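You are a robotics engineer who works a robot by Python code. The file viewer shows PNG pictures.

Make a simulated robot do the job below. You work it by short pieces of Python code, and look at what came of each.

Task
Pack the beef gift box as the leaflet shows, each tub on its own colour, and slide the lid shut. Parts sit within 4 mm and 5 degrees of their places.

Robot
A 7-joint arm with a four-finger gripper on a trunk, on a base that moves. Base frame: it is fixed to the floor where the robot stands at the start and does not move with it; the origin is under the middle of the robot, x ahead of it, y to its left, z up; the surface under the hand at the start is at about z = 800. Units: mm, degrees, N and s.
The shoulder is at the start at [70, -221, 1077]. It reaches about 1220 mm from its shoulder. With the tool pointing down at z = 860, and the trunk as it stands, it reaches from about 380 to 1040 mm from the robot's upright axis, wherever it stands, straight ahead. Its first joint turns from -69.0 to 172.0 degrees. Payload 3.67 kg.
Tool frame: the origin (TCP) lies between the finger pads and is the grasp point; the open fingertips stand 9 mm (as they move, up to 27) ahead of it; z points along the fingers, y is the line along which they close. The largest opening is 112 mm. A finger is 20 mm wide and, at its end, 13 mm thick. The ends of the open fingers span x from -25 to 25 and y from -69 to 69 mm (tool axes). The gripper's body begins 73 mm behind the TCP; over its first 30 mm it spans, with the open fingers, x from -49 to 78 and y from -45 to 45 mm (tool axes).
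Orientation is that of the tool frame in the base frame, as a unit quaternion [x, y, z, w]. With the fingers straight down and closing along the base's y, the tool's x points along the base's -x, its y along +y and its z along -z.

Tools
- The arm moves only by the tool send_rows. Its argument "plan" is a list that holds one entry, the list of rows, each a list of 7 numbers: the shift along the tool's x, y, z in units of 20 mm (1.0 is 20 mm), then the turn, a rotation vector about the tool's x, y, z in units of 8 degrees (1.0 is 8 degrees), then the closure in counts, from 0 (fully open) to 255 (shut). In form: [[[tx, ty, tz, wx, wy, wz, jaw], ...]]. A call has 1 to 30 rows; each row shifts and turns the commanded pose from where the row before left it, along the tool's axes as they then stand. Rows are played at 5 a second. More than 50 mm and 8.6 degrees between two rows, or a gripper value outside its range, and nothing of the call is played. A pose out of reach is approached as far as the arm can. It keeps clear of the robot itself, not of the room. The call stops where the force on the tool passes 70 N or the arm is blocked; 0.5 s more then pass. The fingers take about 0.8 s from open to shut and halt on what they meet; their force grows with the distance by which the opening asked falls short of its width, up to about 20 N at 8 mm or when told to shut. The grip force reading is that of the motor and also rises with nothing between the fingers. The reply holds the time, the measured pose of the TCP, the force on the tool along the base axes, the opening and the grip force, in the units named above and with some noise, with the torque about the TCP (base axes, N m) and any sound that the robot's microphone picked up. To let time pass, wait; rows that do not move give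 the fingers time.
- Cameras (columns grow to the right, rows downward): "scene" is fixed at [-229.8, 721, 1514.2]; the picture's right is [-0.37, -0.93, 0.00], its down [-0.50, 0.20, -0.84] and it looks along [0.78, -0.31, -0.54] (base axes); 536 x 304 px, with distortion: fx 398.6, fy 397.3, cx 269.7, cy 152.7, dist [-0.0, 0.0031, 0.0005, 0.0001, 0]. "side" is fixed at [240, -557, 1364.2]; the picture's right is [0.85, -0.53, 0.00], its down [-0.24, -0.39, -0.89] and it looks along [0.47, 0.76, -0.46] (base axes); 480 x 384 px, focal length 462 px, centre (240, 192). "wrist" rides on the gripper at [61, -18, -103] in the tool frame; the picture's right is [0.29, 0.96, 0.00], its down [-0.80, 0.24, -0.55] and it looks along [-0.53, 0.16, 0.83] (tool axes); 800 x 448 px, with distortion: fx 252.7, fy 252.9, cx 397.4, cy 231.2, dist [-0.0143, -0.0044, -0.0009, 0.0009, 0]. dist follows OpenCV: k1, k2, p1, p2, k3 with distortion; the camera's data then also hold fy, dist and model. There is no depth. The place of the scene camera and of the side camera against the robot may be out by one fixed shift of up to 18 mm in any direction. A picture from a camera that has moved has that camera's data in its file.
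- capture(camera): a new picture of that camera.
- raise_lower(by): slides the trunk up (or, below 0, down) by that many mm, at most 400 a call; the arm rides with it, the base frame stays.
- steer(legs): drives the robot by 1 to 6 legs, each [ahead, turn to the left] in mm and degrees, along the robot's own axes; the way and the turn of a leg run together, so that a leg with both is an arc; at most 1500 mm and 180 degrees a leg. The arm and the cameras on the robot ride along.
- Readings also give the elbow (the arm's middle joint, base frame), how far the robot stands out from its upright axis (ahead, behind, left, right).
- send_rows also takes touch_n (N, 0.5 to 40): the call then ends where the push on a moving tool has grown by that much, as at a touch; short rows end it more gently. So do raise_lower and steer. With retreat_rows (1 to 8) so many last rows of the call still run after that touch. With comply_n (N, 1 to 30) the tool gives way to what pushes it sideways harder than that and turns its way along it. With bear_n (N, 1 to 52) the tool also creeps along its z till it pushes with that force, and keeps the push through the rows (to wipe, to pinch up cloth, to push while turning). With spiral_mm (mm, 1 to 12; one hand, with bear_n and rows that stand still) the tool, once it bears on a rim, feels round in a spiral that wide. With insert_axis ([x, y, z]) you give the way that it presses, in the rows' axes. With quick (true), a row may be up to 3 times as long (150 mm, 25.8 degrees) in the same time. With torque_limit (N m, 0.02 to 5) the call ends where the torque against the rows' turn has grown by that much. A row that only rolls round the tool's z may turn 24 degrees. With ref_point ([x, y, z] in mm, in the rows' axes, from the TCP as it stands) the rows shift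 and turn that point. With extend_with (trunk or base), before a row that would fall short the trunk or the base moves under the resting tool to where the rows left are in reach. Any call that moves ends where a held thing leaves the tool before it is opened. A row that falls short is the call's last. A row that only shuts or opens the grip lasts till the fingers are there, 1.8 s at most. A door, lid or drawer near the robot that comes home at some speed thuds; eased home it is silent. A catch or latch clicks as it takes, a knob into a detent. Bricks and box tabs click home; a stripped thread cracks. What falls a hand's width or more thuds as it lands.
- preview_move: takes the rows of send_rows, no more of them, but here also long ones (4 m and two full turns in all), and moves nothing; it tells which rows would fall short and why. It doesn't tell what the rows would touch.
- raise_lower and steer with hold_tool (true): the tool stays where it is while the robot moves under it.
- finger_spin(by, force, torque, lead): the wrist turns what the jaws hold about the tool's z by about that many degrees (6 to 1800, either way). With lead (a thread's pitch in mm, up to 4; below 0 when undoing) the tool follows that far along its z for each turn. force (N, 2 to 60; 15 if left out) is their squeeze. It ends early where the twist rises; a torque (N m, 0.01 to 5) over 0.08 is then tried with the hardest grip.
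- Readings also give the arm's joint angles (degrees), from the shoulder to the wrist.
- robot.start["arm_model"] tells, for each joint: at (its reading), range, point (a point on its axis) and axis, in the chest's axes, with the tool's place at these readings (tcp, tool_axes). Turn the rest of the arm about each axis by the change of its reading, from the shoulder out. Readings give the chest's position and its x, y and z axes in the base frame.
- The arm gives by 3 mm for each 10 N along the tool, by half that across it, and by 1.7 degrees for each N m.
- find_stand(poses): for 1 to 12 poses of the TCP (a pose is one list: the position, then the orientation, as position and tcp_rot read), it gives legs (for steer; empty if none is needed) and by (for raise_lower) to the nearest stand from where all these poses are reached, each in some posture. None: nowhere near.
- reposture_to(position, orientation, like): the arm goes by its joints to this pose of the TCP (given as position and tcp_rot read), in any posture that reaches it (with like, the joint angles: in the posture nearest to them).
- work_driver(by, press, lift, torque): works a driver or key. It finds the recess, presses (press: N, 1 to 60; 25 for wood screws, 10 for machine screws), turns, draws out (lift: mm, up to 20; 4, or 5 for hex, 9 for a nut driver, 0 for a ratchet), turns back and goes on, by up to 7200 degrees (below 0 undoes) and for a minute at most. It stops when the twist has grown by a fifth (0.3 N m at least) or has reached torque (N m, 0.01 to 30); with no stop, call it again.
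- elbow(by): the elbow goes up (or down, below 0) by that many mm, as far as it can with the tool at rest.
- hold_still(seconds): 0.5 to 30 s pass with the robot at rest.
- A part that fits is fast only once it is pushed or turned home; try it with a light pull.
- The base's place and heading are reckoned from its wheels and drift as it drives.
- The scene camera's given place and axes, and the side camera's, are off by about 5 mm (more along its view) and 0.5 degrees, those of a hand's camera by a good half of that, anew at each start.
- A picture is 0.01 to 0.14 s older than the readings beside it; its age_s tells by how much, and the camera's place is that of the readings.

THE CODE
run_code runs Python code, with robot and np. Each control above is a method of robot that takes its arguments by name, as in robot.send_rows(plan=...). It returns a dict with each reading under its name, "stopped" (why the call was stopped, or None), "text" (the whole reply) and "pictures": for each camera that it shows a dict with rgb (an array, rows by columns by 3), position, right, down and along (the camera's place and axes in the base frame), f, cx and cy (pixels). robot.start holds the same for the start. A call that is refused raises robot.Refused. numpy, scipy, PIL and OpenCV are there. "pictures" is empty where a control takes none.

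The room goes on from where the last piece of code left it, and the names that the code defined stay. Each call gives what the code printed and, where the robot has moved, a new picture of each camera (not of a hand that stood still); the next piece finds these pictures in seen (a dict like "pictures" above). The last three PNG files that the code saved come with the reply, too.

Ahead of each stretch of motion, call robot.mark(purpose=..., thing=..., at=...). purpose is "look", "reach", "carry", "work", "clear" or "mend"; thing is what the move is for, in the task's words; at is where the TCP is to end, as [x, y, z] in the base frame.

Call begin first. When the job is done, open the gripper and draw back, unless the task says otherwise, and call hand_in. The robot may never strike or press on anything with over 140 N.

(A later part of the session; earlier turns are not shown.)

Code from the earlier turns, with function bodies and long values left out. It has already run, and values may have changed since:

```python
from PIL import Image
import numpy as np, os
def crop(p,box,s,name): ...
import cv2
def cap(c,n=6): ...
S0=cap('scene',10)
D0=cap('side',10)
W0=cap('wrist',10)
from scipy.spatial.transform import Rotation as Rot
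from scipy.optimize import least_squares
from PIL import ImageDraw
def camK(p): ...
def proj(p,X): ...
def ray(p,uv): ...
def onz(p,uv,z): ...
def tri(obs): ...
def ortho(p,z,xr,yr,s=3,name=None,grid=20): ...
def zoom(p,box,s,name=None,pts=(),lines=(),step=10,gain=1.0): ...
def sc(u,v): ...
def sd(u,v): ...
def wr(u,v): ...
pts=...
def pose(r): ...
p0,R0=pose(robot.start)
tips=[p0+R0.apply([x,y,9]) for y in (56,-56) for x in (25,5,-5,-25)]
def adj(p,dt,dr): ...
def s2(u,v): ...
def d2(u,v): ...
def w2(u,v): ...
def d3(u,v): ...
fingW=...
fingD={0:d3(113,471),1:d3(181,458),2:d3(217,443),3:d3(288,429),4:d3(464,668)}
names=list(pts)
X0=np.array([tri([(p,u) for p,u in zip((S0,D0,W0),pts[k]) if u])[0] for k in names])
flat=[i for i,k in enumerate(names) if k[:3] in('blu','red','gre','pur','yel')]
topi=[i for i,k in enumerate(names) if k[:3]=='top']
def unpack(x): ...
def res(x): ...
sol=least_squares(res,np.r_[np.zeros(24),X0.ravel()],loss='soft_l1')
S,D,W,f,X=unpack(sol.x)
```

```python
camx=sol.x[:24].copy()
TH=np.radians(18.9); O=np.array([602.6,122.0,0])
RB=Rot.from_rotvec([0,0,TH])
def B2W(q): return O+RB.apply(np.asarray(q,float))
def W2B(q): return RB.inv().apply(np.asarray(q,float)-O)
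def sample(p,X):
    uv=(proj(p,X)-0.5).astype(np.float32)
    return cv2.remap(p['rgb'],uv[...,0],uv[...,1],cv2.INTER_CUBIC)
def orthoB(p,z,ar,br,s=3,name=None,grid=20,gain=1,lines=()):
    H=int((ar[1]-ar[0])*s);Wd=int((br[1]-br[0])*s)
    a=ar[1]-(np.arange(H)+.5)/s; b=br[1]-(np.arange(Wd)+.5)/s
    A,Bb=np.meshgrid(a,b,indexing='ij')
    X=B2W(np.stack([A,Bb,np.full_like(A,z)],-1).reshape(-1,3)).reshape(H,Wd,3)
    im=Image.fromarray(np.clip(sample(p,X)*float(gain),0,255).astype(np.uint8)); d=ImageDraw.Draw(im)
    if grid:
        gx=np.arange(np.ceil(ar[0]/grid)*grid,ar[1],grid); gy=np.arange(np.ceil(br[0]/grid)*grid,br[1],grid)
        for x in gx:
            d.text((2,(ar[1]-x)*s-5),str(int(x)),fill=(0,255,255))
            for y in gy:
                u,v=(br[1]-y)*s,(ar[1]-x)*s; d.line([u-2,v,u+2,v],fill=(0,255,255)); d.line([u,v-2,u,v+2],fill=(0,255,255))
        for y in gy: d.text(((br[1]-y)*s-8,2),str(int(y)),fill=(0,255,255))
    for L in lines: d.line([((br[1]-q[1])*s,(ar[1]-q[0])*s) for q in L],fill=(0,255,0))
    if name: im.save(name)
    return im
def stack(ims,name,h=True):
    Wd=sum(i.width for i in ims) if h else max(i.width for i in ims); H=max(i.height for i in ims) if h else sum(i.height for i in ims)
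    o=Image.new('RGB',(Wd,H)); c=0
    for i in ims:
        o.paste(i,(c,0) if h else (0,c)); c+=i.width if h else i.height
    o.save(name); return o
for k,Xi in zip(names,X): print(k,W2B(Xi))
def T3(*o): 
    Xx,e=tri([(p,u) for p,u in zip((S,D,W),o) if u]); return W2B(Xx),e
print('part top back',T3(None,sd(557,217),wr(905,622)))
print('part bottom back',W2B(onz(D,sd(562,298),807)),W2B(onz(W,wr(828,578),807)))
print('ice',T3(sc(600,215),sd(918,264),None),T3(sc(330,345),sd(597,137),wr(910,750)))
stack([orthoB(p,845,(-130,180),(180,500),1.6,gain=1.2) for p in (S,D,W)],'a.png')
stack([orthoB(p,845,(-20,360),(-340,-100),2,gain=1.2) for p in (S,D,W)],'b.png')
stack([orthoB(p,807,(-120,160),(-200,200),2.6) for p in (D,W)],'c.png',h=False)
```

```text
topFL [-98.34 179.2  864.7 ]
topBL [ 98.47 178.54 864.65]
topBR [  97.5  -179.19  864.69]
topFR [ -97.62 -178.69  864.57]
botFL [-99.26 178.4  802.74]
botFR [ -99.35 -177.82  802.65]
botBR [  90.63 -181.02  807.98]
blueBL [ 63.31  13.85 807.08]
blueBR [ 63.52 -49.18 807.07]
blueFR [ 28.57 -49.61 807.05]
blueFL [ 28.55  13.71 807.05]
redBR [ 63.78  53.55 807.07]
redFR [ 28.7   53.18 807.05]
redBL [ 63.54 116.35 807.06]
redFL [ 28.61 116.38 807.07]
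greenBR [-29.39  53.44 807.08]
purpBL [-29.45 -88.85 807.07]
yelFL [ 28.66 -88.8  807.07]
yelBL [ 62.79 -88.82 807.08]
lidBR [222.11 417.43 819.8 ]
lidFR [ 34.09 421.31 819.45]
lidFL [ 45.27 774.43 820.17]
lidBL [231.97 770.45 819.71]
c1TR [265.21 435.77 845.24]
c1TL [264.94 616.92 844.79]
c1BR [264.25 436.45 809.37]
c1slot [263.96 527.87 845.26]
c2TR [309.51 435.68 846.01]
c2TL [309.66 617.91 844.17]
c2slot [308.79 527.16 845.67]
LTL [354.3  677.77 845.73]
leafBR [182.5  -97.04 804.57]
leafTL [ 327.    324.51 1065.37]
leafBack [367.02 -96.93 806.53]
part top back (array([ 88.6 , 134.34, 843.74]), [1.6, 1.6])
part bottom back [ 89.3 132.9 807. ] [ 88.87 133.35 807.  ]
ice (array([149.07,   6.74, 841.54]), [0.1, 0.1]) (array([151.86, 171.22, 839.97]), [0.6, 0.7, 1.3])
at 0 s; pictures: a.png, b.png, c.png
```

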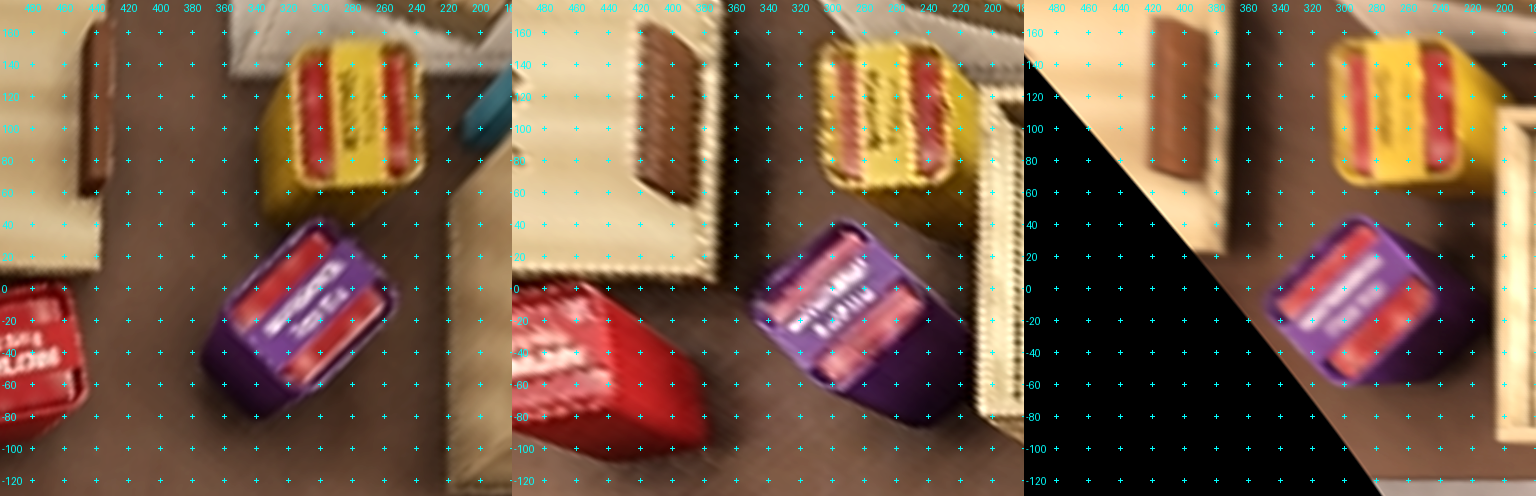

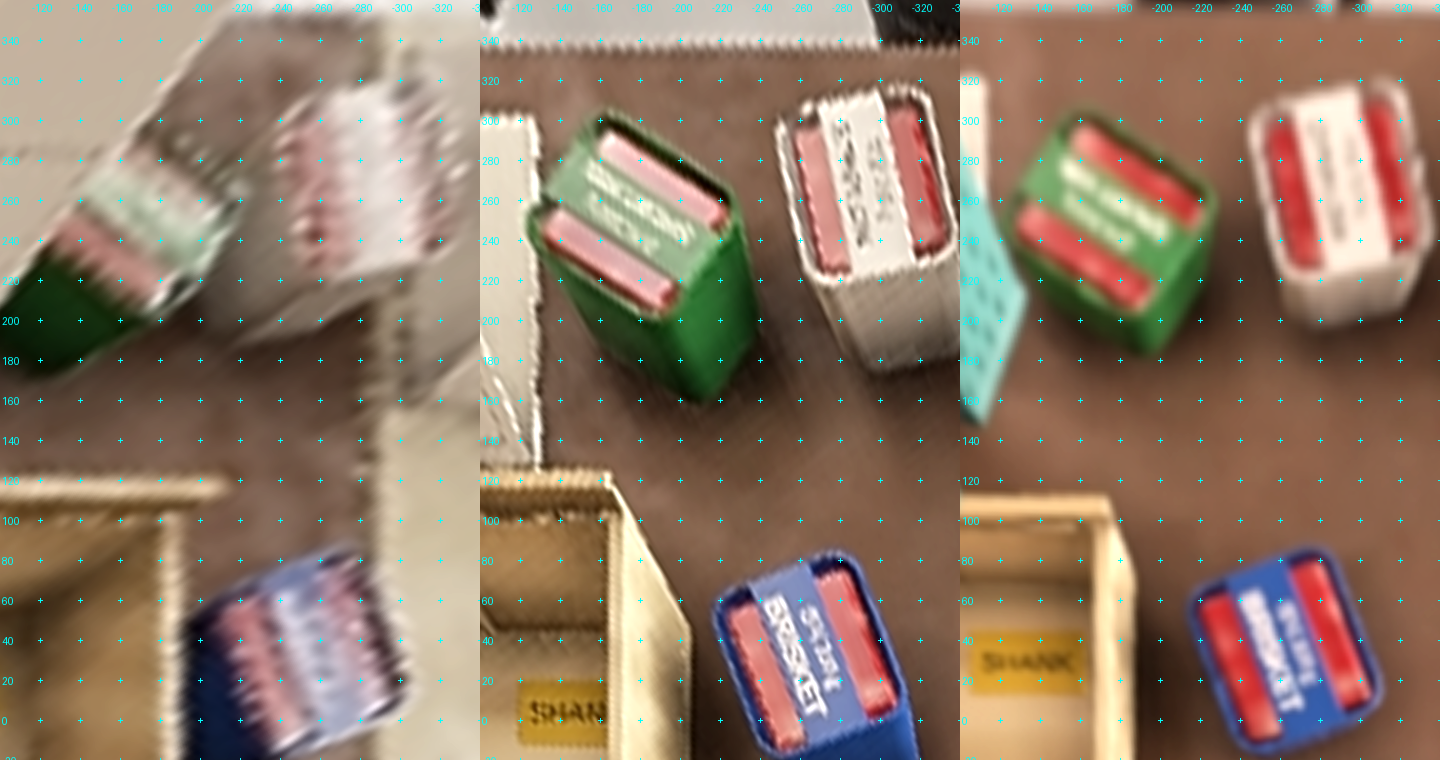

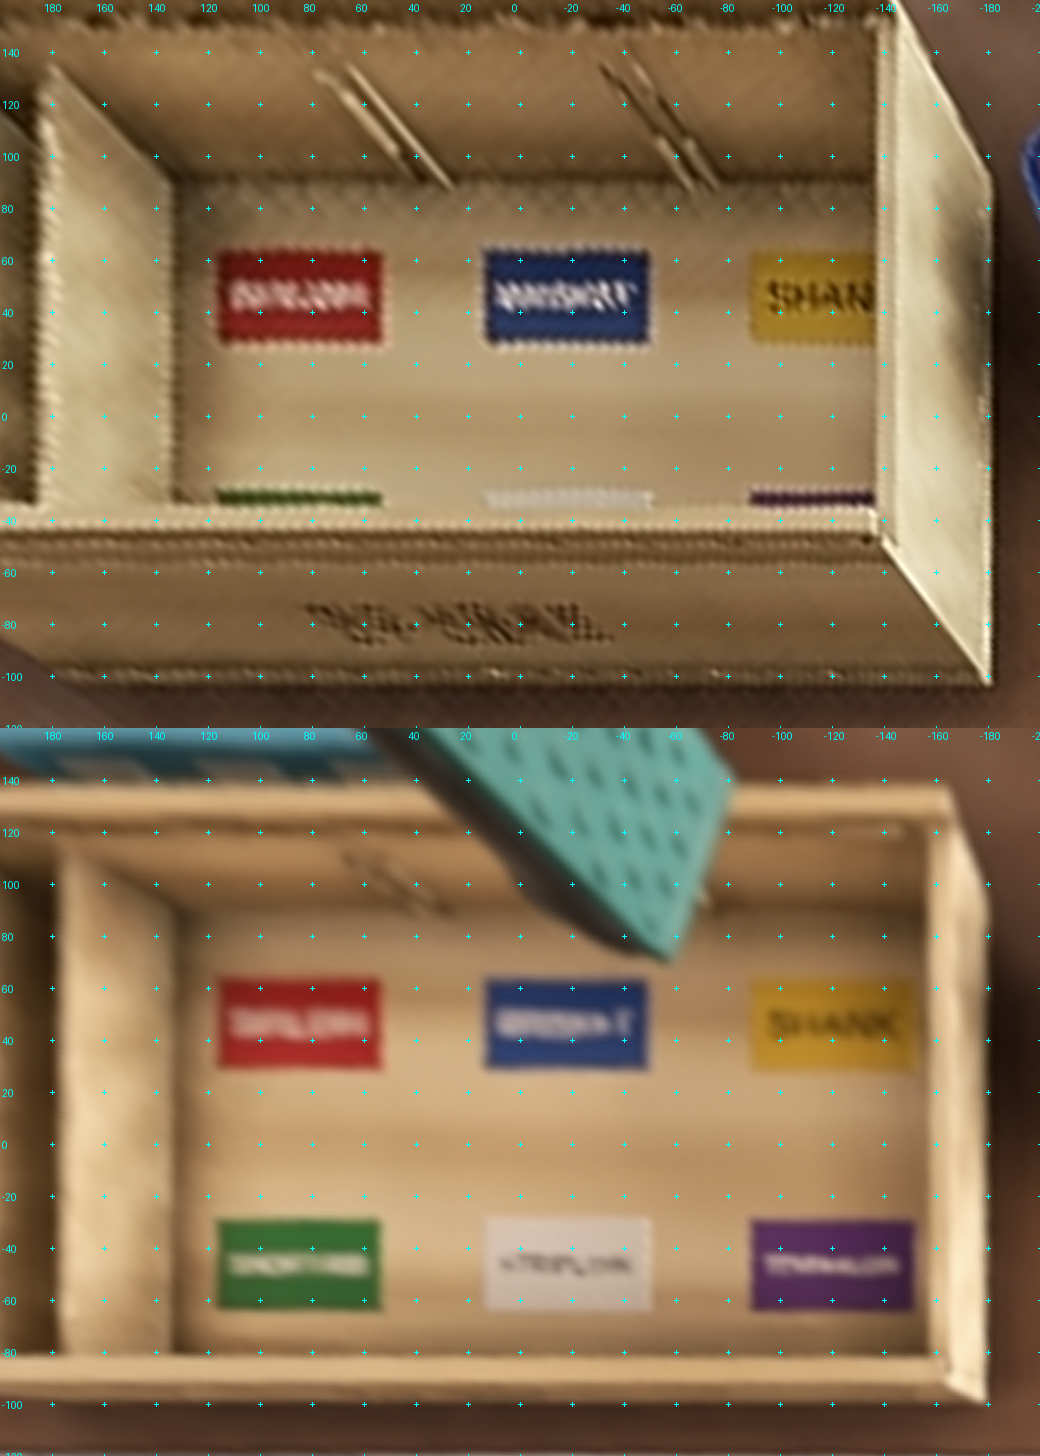

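```python
AM=robot.start['arm_model']
Rdown=Rot.from_quat([0,1,0,0])
def RT(psi,th=None): return Rot.from_rotvec([0,0,(TH if th is None else th)+np.radians(psi)])*Rdown
def fk(q):
    R=np.eye(3);t=np.zeros(3); el=None
    for i in range(7):
        Ri=Rot.from_rotvec(np.array(AM['axis'][i])*np.radians(q[i]-AM['at'][i])).as_matrix(); pi=np.array(AM['point'][i])
        if i==3: el=R@pi+t
        t=t+R@(pi-Ri@pi); R=R@Ri
    return R@np.array(AM['tcp'])+t, R@np.array(AM['tool_axes']).T, el
lo,hi=np.array(AM['range']).T
def ik(pw,Rw,base,q0):
    bx,by,h,cz=base; Rb=Rot.from_rotvec([0,0,np.radians(h)])
    p=Rb.inv().apply(pw-np.array([bx,by,cz])); Rt=(Rb.inv()*Rw).as_matrix()
    def f(q):
        a,b,e=fk(q); return np.r_[a-p,Rot.from_matrix(b@Rt.T).as_rotvec()*500,(q-q0)*0.01]
    s=least_squares(f,np.clip(q0,lo+1,hi-1),bounds=(lo,hi)); return s.x,np.linalg.norm(s.fun[:6]),Rb.apply(fk(s.x)[2])+[bx,by,cz]
keys={'ice':([140,90,850],90),'iceP':([0,154,890],0),'c1':([265,527,850],90),'cP':([0,33,850],0),'L':([354,527,850],90),'LP':([0,-17,850],90),
'red':([-40,490,860],0),'green':([255,-175,860],-35),'white':([270,-290,860],-80),'gP':([-46,85,865],0),'lid':([130,440,845],0),'lid0':([0,-520,880],0),'lid1':([0,-165,880],0)}
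PS=[list(B2W(v[0]))+list(RT(v[1]).as_quat()) for v in keys.values()]
print(robot.find_stand(poses=PS[:12])['text'])
for base in [(0,0,60,1076),(0,0,70,1076),(-20,120,45,1076),(0,250,19,1076)]:
    print(base)
    for k,(q,psi) in keys.items():
        qq,e,el=ik(B2W(q),RT(psi),base,np.array(AM['at'])); print('  ',k,qq.round(0),round(e,1),el.round(0))
```

```text
legs: [[0.0, 63.4], [335.4, 0.0], [0.0, -63.4]]
by: -200.0
(0, 0, 60, 1076)
   ice [156.  36. -12. 120. -49. -37. -35.] 0.0 [ 597.  -35. 1442.]
   iceP [158.   7. -14. 134.  -2. -23.  27.] 0.0 [ 401.  111. 1540.]
   c1 [119.  11.  16.  65. -23. -58. -37.] 0.0 [ 535.  308. 1297.]
   cP [158.  15. -28. 139.  -9. -15.  19.] 0.0 [ 464.   61. 1527.]
   L [110.  11.  15.  45. -20. -68. -46.] 0.0 [ 549.  333. 1221.]
   LP [170.  31. -30. 140. -57. -25. -32.] 0.0 [ 528. -101. 1499.]
   red [143. -13.   7. 108.  11. -34.  46.] 0.0 [ 285.  299. 1459.]
   green [154.  33. -44. 103.  -6. -36.  28.] 0.0 [ 593.  -24. 1446.]
   white [151.  35. -54.  96.   9. -41.  53.] 0.0 [ 615.  -23. 1423.]
   gP [159.   9. -20. 143.  -4. -14.  23.] 0.0 [ 415.   86. 1543.]
   lid [135.  -1.  -1.  96.   2. -39.  40.] 0.0 [ 413.  297. 1417.]
   lid0 [170.  36. -91. 110.  18. -36. -65.] 0.0 [ 549. -157. 1472.]
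   lid1 [170.  21. -55. 138. -10. -20.  -7.] 0.0 [ 462.  -67. 1541.]
(0, 0, 70, 1076)
   ice [168.  39. -29. 123. -49. -35. -36.] 0.0 [ 592.  -18. 1453.]
   iceP [162.  11. -27. 138.  -4. -21.  26.] 0.0 [ 406.  127. 1548.]
   c1 [125.  22.  11.  73. -26. -54. -35.] 0.0 [ 553.  318. 1324.]
   cP [163.  19. -42. 142. -11. -13.  16.] 0.0 [ 471.   77. 1531.]
   L [117.  23.  11.  56. -23. -63. -44.] 0.0 [ 570.  340. 1263.]
   LP [170.  24. -49. 142. -32. -15. -61.] 0.0 [ 492.    6. 1528.]
   red [144.  -6.  -0. 114.  11. -31.  45.] 0.0 [ 291.  320. 1475.]
   green [163.  37. -59. 105.  -4. -36.  24.] 0.0 [ 594.    0. 1451.]
   white [159.  40. -70.  96.  11. -40.  48.] 0.0 [ 620.    4. 1423.]
   gP [166.  20. -32. 144. -31. -17.  44.] 19.5 [ 461.   59. 1539.]
   lid [138.   7.  -9. 102.   2. -36.  39.] 0.0 [ 420.  318. 1435.]
   lid0 [ 170.   41. -108.  108.   34.  -41.  -80.] 0.0 [ 592.  -84. 1445.]
   lid1 [170.  21. -72. 138.  10. -20. -32.] 0.0 [ 465.    4. 1542.]
(-20, 120, 45, 1076)
   ice [151.  34.  -3. 119. -50. -38. -41.] 0.0 [ 561.  -27. 1436.]
   iceP [158.   6.  -8. 135.  -7. -22.  22.] 0.0 [ 388.  129. 1542.]
   c1 [122.   3.  22.  72. -25. -55. -40.] 0.0 [ 523.  327. 1321.]
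   cP [157.  15. -22. 138. -15. -16.  14.] 0.0 [ 448.   70. 1523.]
   L [114.   3.  20.  53. -22. -64. -48.] 0.0 [ 540.  352. 1254.]
   LP [168.  35. -23. 137. -61. -30. -40.] 0.0 [ 488. -119. 1480.]
   red [148. -17.  17. 115.  10. -30.  41.] 0.0 [ 273.  334. 1478.]
   green [148.  32. -31.  97. -10. -40.  26.] 0.0 [ 570.  -11. 1428.]
   white [144.  34. -41.  88.   3. -44.  53.] 0.0 [ 594.  -15. 1399.]
   gP [159.   9. -16. 143. -10. -15.  18.] 0.0 [ 403.  100. 1542.]
   lid [138.  -7.   7. 101.   2. -36.  35.] 0.0 [ 399.  328. 1433.]
   lid0 [170.  39. -75. 100.   0. -40. -52.] 0.0 [ 492. -187. 1448.]
   lid1 [170.  25. -46. 132. -24. -24.  -2.] 0.0 [ 432.  -85. 1525.]
(0, 250, 19, 1076)
   ice [141.  23.  17. 115. -48. -39. -50.] 0.0 [ 516.   -9. 1428.]
   iceP [156.   1.   9. 133. -10. -23.  17.] 0.0 [ 368.  141. 1538.]
   c1 [124. -14.  34.  74. -25. -54. -44.] 0.0 [ 499.  343. 1328.]
   cP [152.   9.  -4. 134. -19. -19.  10.] 0.0 [ 421.   72. 1514.]
   L [116. -17.  29.  55. -22. -63. -52.] 0.0 [ 516.  371. 1262.]
   LP [155.  32.   1. 132. -60. -34. -49.] 0.0 [ 438. -125. 1458.]
   red [155. -23.  38. 118.   2. -28.  41.] 0.0 [ 280.  349. 1489.]
   green [136.  20.  -9.  89. -11. -44.  22.] 0.0 [ 542.    8. 1401.]
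   white [131.  22. -18.  78.   0. -50.  52.] 0.0 [ 567.   -3. 1364.]
   gP [156.   5.   0. 140. -15. -17.  13.] 0.0 [ 381.  104. 1536.]
   lid [142. -20.  23. 103.   1. -35.  29.] 0.0 [ 380.  351. 1438.]
   lid0 [163.  49. -34.  89. -34. -51. -29.] 0.0 [ 389. -278. 1380.]
   lid1 [160.  25. -21. 125. -30. -30.  -2.] 0.0 [ 395.  -94. 1501.]
at 0 s; pictures: scene, wrist, side
```

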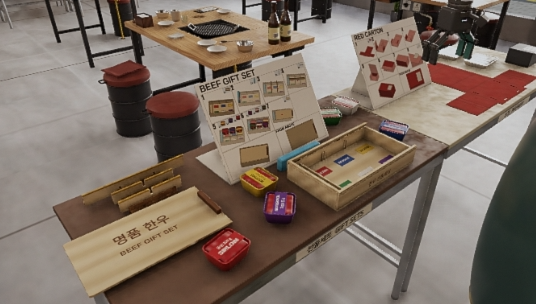

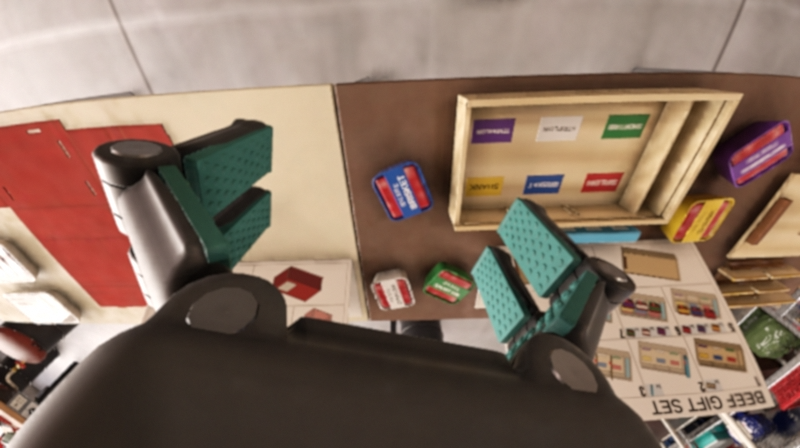

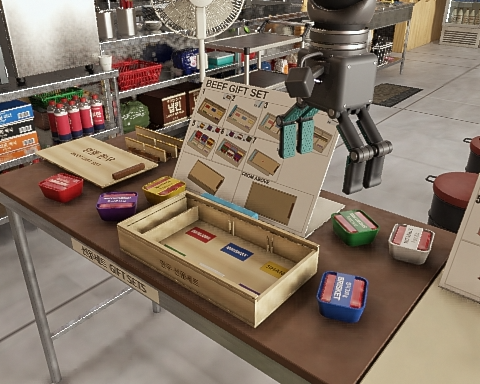

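```python
def boxlines(a0,a1,b0,b1,z0,z1,T=None):
    T=T or B2W
    c=[(a0,b0),(a1,b0),(a1,b1),(a0,b1),(a0,b0)]
    L=[[T([a,b,z]) for a,b in c] for z in (z0,z1)]
    L+=[[T([a,b,z0]),T([a,b,z1])] for a,b in c[:4]]
    return L
L=boxlines(131,151,5,172,802,841)
stack([zoom(S,(268,132,328,180),12,gain=1.3),zoom(S,(268,132,328,180),12,lines=L,gain=1.3)],'a.png')
stack([zoom(D,(195,185,265,230),10),zoom(D,(195,185,265,230),10,lines=L)],'b.png')
stack([zoom(W,(560,205,660,255),12),zoom(W,(560,205,660,255),12,lines=L)],'c.png',h=False)
```

```text
at 0 s; pictures: a.png, b.png, c.png
```

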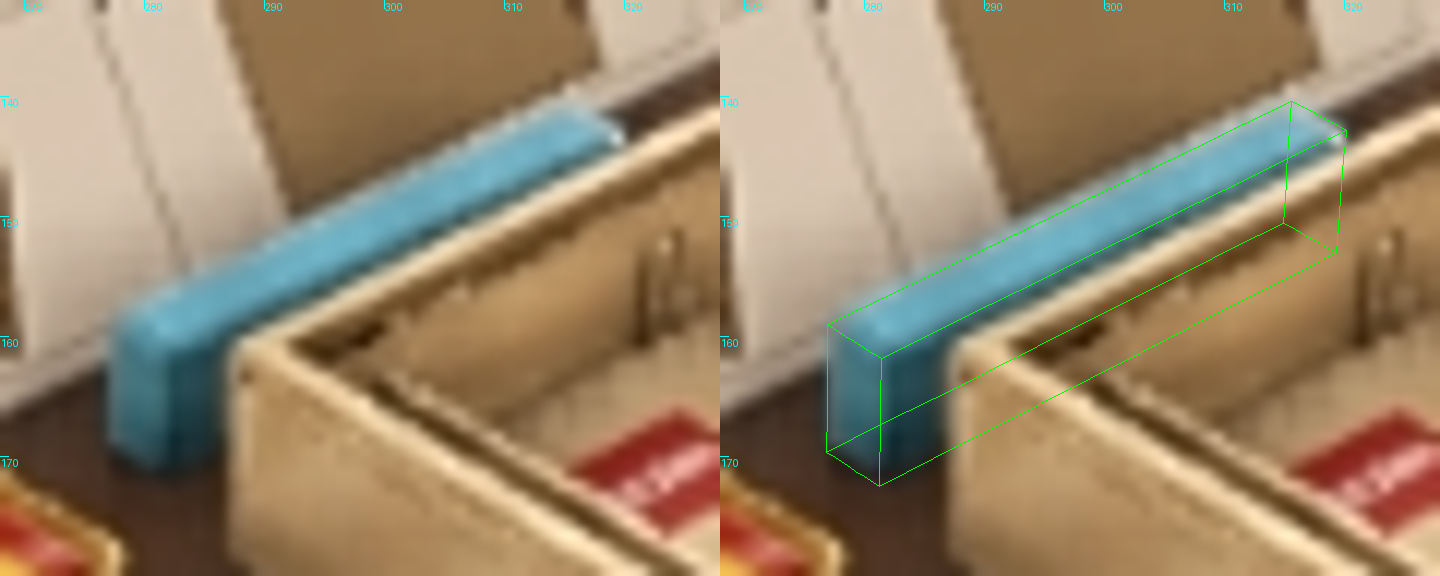

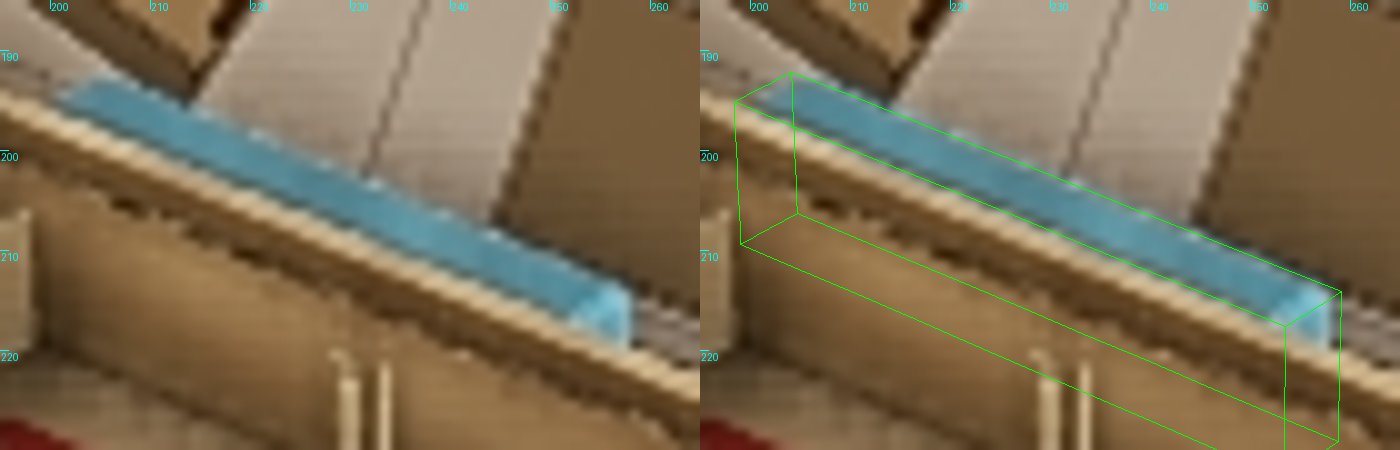

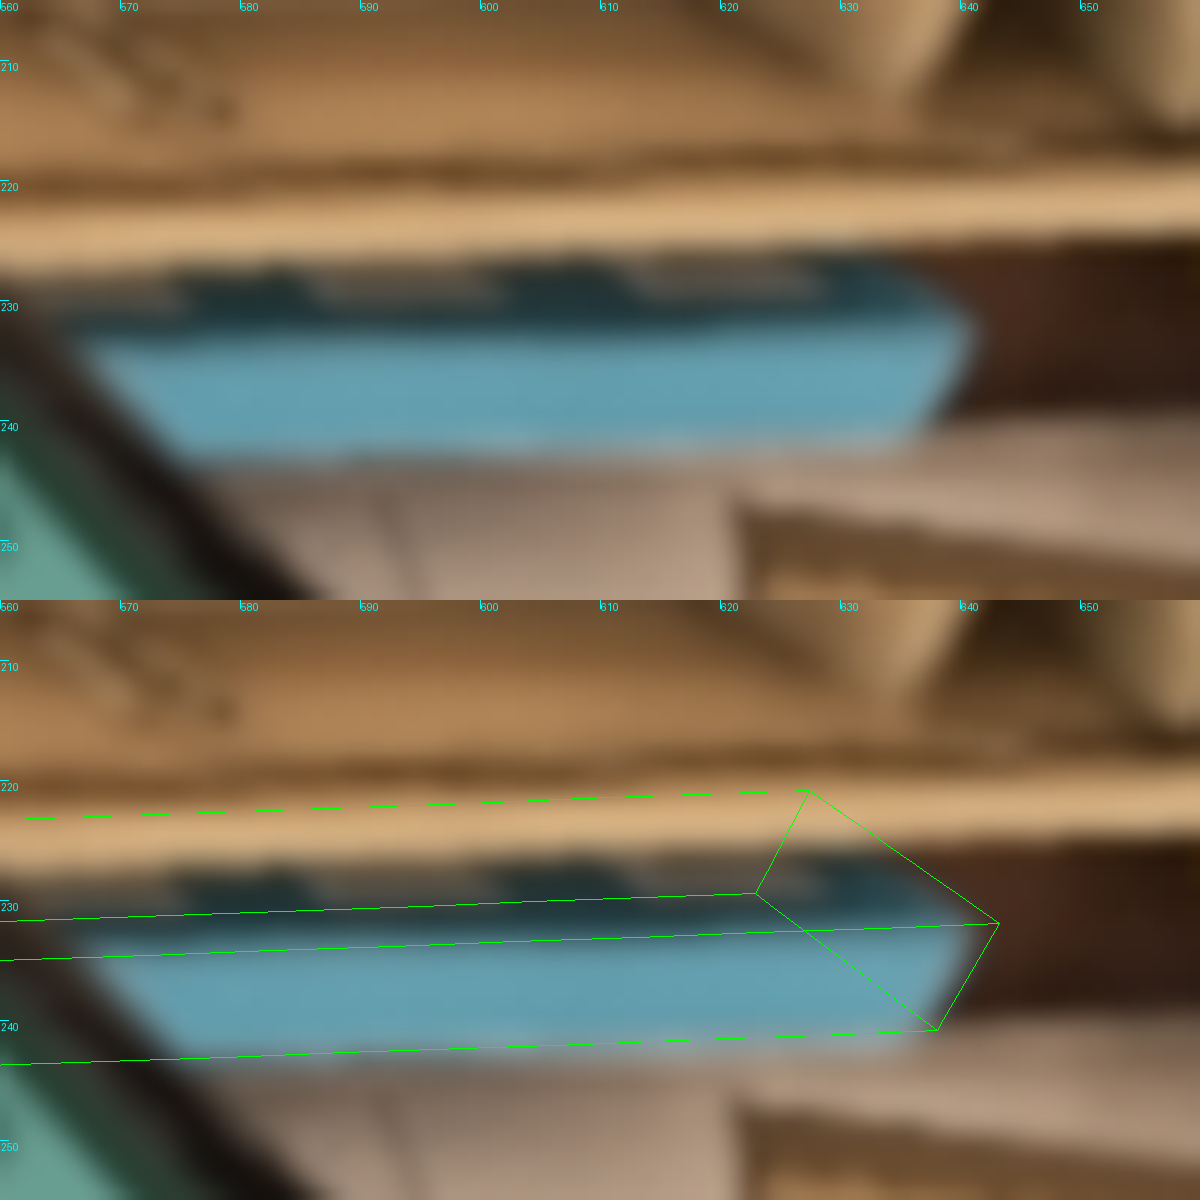

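```python
from scipy.spatial.transform import Slerp
ST={'p':p0.copy(),'R':R0,'jaw':0.0,'r':robot.start}
def mkpath(wps,v=40,w=7.5,blend=30,n_min=2,ease=True):
    # wps: list of (pos,Rot,jaw); smooth path with rounded corners, eased at both ends
    P=[ST['p']]+[np.array(q[0],float) for q in wps]; Rs=[ST['R']]+[q[1] for q in wps]; J=[ST['jaw']]+[q[2] for q in wps]
    seg=[max(np.linalg.norm(P[i+1]-P[i])/v,np.degrees((Rs[i].inv()*Rs[i+1]).magnitude())/w,1e-3) for i in range(len(wps))]
    T=np.r_[0,np.cumsum(seg)]; ts=np.linspace(0,T[-1],801)
    rv=[np.zeros(3)]
    yaw=[0.]; tilt=[np.zeros(3)]
    Q=Slerp(T,Rot.concatenate(Rs))(ts).as_quat()
    for i in range(1,len(Q)):
        if Q[i]@Q[i-1]<0: Q[i]*=-1
    Y=np.c_[np.stack([np.interp(ts,T,np.array(P)[:,k]) for k in range(3)],1),Q]
    h=int(min(blend/v/T[-1]*800,300)) if len(wps)>1 else 0
    if h>0:
        E=np.r_[2*Y[0]-Y[h:0:-1],Y,2*Y[-1]-Y[-2:-h-2:-1]]; k=np.ones(2*h+1)/(2*h+1)
        Y=np.stack([np.convolve(E[:,c],k,'valid') for c in range(7)],1)
    n=max(n_min,int(np.ceil(T[-1]+(1.6 if ease else 0))))
    wt=np.ones(n)
    if ease and n>=4: wt[0]=.45;wt[1]=.85;wt[-1]=.3;wt[-2]=.7
    elif ease and n==3: wt[:]=[.7,1,.5]
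    s=np.cumsum(wt)/wt.sum()*T[-1]
    out=[]
    for t in s:
        y=np.array([np.interp(t,ts,Y[:,c]) for c in range(7)])
        out.append((y[:3],Rot.from_quat(y[3:]),float(np.interp(t,T,J))))
    return out
def torows(path):
    p,R=ST['p'],ST['R']; rows=[]
    for q,Rq,j in path:
        rows.append([float(x) for x in list(R.inv().apply(q-p)/20)+list(np.degrees((R.inv()*Rq).as_rotvec())/8)]+[float(round(j))]); p,R=q,Rq
    return rows
def report(r):
    p,R=pose(r); e=(R*ST['R'].inv()).as_rotvec()
    print('t',r['time_s'],'B',W2B(p),'err',RB.inv().apply(p-ST['p']),'rot',np.degrees(RB.inv().apply(e)),'F',RB.inv().apply(r['force']),'T',RB.inv().apply(r['wrist_torque']),'w',r['width'],'ff',r['finger_force'],'stop',r['stopped'])
    extra=[l for l in r['text'].split('\n') if l.split(':')[0] not in('time_s','position','tcp_rot','force','wrist_torque','width','finger_force','elbow','trunk travel left (down, up)','robot x, y, heading','stands out','chest position','chest axes')]
    print('   ',' | '.join(extra))
def play(path,**kw):
    for i in range(0,len(path),30):
        part=path[i:i+30]
        r=robot.send_rows(plan=[torows(part)],**kw); ST['r']=r
        ST['p'],ST['R'],ST['jaw']=part[-1][0].copy(),part[-1][1],part[-1][2]
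        report(r)
        if r['stopped']:
            ST['p'],ST['R']=pose(r); break
    return r
def go(wps,v=40,w=7.5,blend=30,n_min=2,still=0,ease=True,**kw):
    path=mkpath(wps,v,w,blend,n_min,ease); path+= [path[-1]]*still
    return play(path,**kw)
def prev(wps,**k):
    rows=torows(mkpath(wps,**k)); print(len(rows),robot.preview_move(plan=[rows[:30]])['text'])
def mark(purpose,thing,at): robot.mark(purpose=purpose,thing=thing,at=[float(round(x,1)) for x in at])
# wrist camera in the tool frame, corrected
CAMT={'t':R0.inv().apply(W['position']-p0),'M':R0.inv().apply(np.array([W['right'],W['down'],W['along']]))}
CAMN={'t':R0.inv().apply(W0['position']-p0),'M':R0.inv().apply(np.array([W0['right'],W0['down'],W0['along']]))}
print(CAMT,CAMN)
def wfix(q):
    q=dict(q); p,R=q['tp'],q['tR']
    q['position']=p+R.apply(CAMT['t']); q['right'],q['down'],q['along']=R.apply(CAMT['M']); return q
def wcap(n=5):
    rs=[robot.capture(camera='wrist') for i in range(n)]
    ps=[r['pictures']['wrist'] for r in rs]
    q=dict(ps[-1]); q['rgb']=np.mean([x['rgb'].astype(float) for x in ps],0).round().astype(np.uint8)
    M=np.mean([[x['right'],x['down'],x['along']] for x in ps],0); R=Rot.align_vectors(M,CAMN['M'])[0]
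    q['tR']=R; q['tp']=np.mean([x['position'] for x in ps],0)-R.apply(CAMN['t'])
    return wfix(q)
def fcap(c,n=6):
    q=cap(c,n); b=S if c=='scene' else D
    for k in('position','right','down','along'): q[k]=b[k]
    return q
tgt=B2W([141,89,925])
wps=[(B2W([110,40,990]),RT(75),130),(tgt,RT(90),150)]
prev(wps)
mark('reach','ice pack',tgt)
r=go(wps,blend=60)
W1=wcap(); print(W2B(W1['tp']))
```

```text
{'t': array([ 59.49, -13.03, -99.76]), 'M': array([[ 0.28,  0.96,  0.  ],
       [-0.8 ,  0.24, -0.55],
       [-0.53,  0.15,  0.83]])} {'t': array([  59.9,  -18.6, -102.4]), 'M': array([[ 0.29,  0.96, -0.  ],
       [-0.8 ,  0.24, -0.55],
       [-0.53,  0.16,  0.83]])}
17 every row is in reach
t 3.9 B [141.65  87.11 923.2 ] err [ 0.65 -1.89 -1.8 ] rot [ 0.04 -0.25  0.06] F [ 0.72 -0.67 -0.2 ] T [ 0.01 -0.04 -0.02] w 46.0 ff 0.2 stop None
    joint angles: [129.8, -10.7, 45.6, 83.3, -34.0, -56.8, -49.8] | joints allow a turn about the tool's z of: [50.0, -140.0]
[142.24  85.28 926.39]
at 4 s; pictures: scene, wrist, side
```

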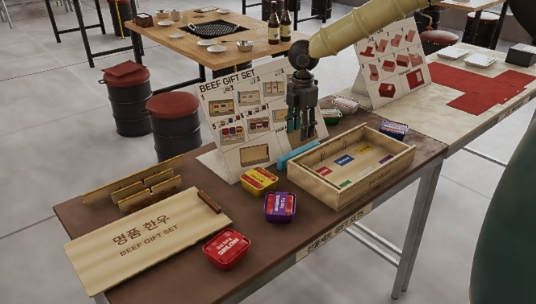

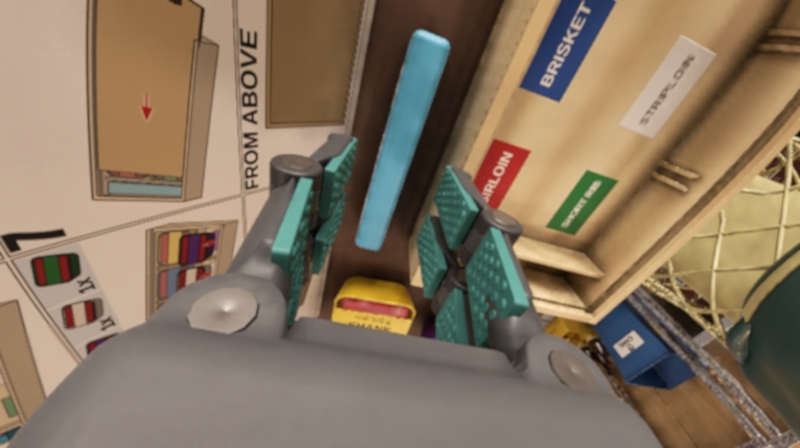

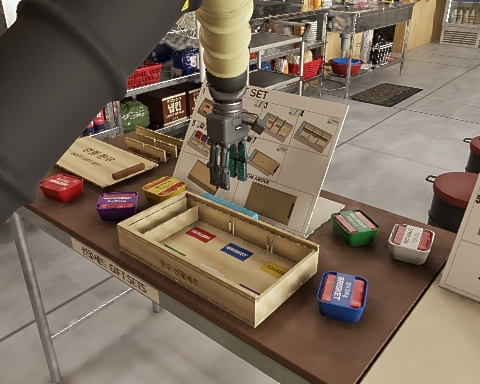

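```python
for i in range(4):
    r=robot.capture(camera='wrist'); q=r['pictures']['wrist']; print(r.keys() if i==0 else '',q['position'],np.round(q['right'],4).tolist(),np.round(q['along'],4).tolist(),q['age_s'])
print(seen['wrist']['position'],seen['wrist']['along'])
print(ST['r']['text'])
pv=robot.preview_move(plan=[[[0,0,0,0,0,0,150]]]); print(pv.keys(),pv['text'])
p,R=pose(ST['r']); print(R.inv().apply(q['position']-p), R.inv().apply([q['right'],q['down'],q['along']]).round(4).tolist())
print(CAMN['M'].round(4).tolist())
```

```text
dict_keys(['stopped', 'text', 'taken', 'pictures']) [ 746.1  197.8 1028.8] [-0.8115, -0.5844, -0.0049] [-0.3202, 0.4515, -0.8328] 0.041
 [ 746.1  197.8 1028.8] [-0.8115, -0.5844, -0.0049] [-0.3202, 0.4515, -0.8328] 0.041
 [ 746.1  197.8 1028.8] [-0.8115, -0.5844, -0.0049] [-0.3202, 0.4515, -0.8328] 0.041
 [ 746.1  197.8 1028.8] [-0.8115, -0.5844, -0.0049] [-0.3202, 0.4515, -0.8328] 0.041
[ 746.1  197.8 1028.8] [-0.32  0.45 -0.83]
time_s: 3.9
position: [708.4, 250.3, 923.2]
tcp_rot: [0.814, -0.581, 0.001, -0.002]
force: [0.9, -0.4, -0.2]
wrist_torque: [0.02, -0.04, -0.02]
width: 46.0
finger_force: 0.2
joint angles: [129.8, -10.7, 45.6, 83.3, -34.0, -56.8, -49.8]
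elbow: [472.9, -98.6, 1383.1]
joints allow a turn about the tool's z of: [50.0, -140.0]
trunk travel left (down, up): [-525.0, 315.0]
robot x, y, heading: [-2.3, -1.2, -0.1]
stands out: [773.0, 280.0, 317.0, 300.0]
chest position: [-0.4, 0.2, 1076.0]
chest axes: [[1.0, 0.0, 0.0], [0.0, 1.0, 0.0], [0.0, 0.0, 1.0]]
dict_keys(['stopped', 'text', 'every row is in reach', 'pictures']) every row is in reach
[  61.83  -19.06 -105.56] [[0.289, 0.9574, 0.0005], [-0.7968, 0.2407, -0.554], [-0.5305, 0.1598, 0.8325]]
[[0.2895, 0.9572, -0.0008], [-0.7972, 0.2406, -0.5536], [-0.5297, 0.1609, 0.8328]]
at 4 s; pictures: scene, wrist, side
```

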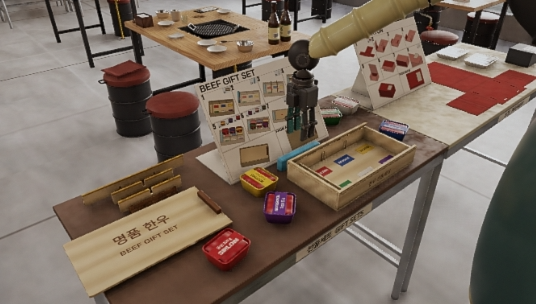

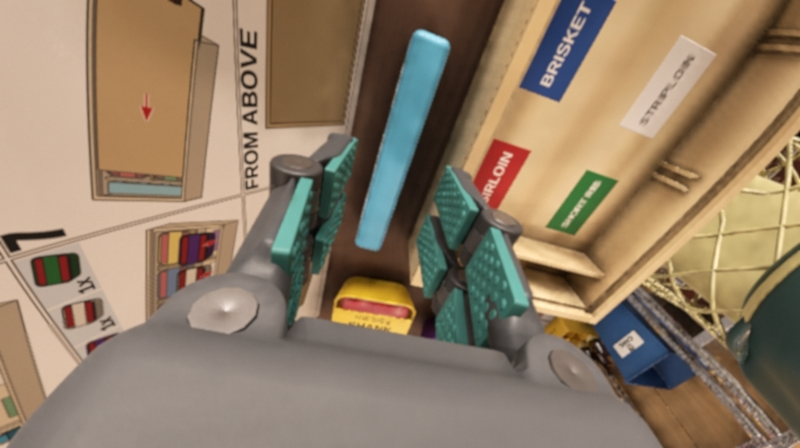

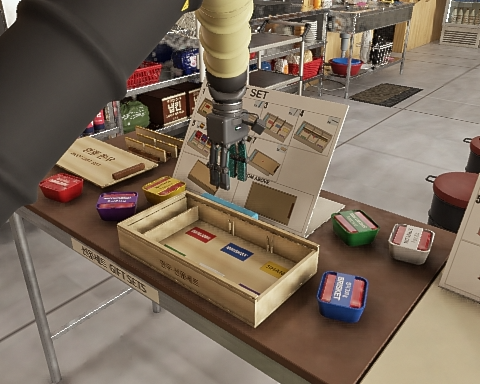

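```python
print(ST['r']['pictures'].keys())
CAMN['t']=np.array([61.,-18,-103])
def wtag(q):
    q=dict(q); R=Rot.align_vectors(np.array([q['right'],q['down'],q['along']]),CAMN['M'])[0]
    q['tR']=R; q['tp']=np.array(q['position'])-R.apply(CAMN['t']); return wfix(q)
def wcap(n=4): return wtag(cap('wrist',n))
W1=wcap(); Ws=wtag(W0); print(W2B(W1['tp']),Ws['tp'])
S1=fcap('scene'); D1=fcap('side')
L=boxlines(131,151,5,172,802,841)
labs=[[B2W([a+da,b+db,807]) for da,db in((-17.5,-31.5),(17.5,-31.5),(17.5,31.5),(-17.5,31.5),(-17.5,-31.5))] for a in(46.2,-46.2) for b in(85,-17.7,-120.3)]
zoom(W1,(260,10,540,340),4,'a.png',lines=L+labs,step=20)
zoom(W1,(470,0,800,330),4,'b.png',lines=labs,step=20)
im=Image.fromarray(W1['rgb']).crop((0,0,370,400)).rotate(-90,expand=True); im.resize((im.width*3,im.height*3),Image.LANCZOS).save('c.png')
```

```text
dict_keys([])
[142.84  86.38 925.8 ] [ 616.4 -160.4 1118.3]
at 4 s; pictures: a.png, b.png, c.png
```

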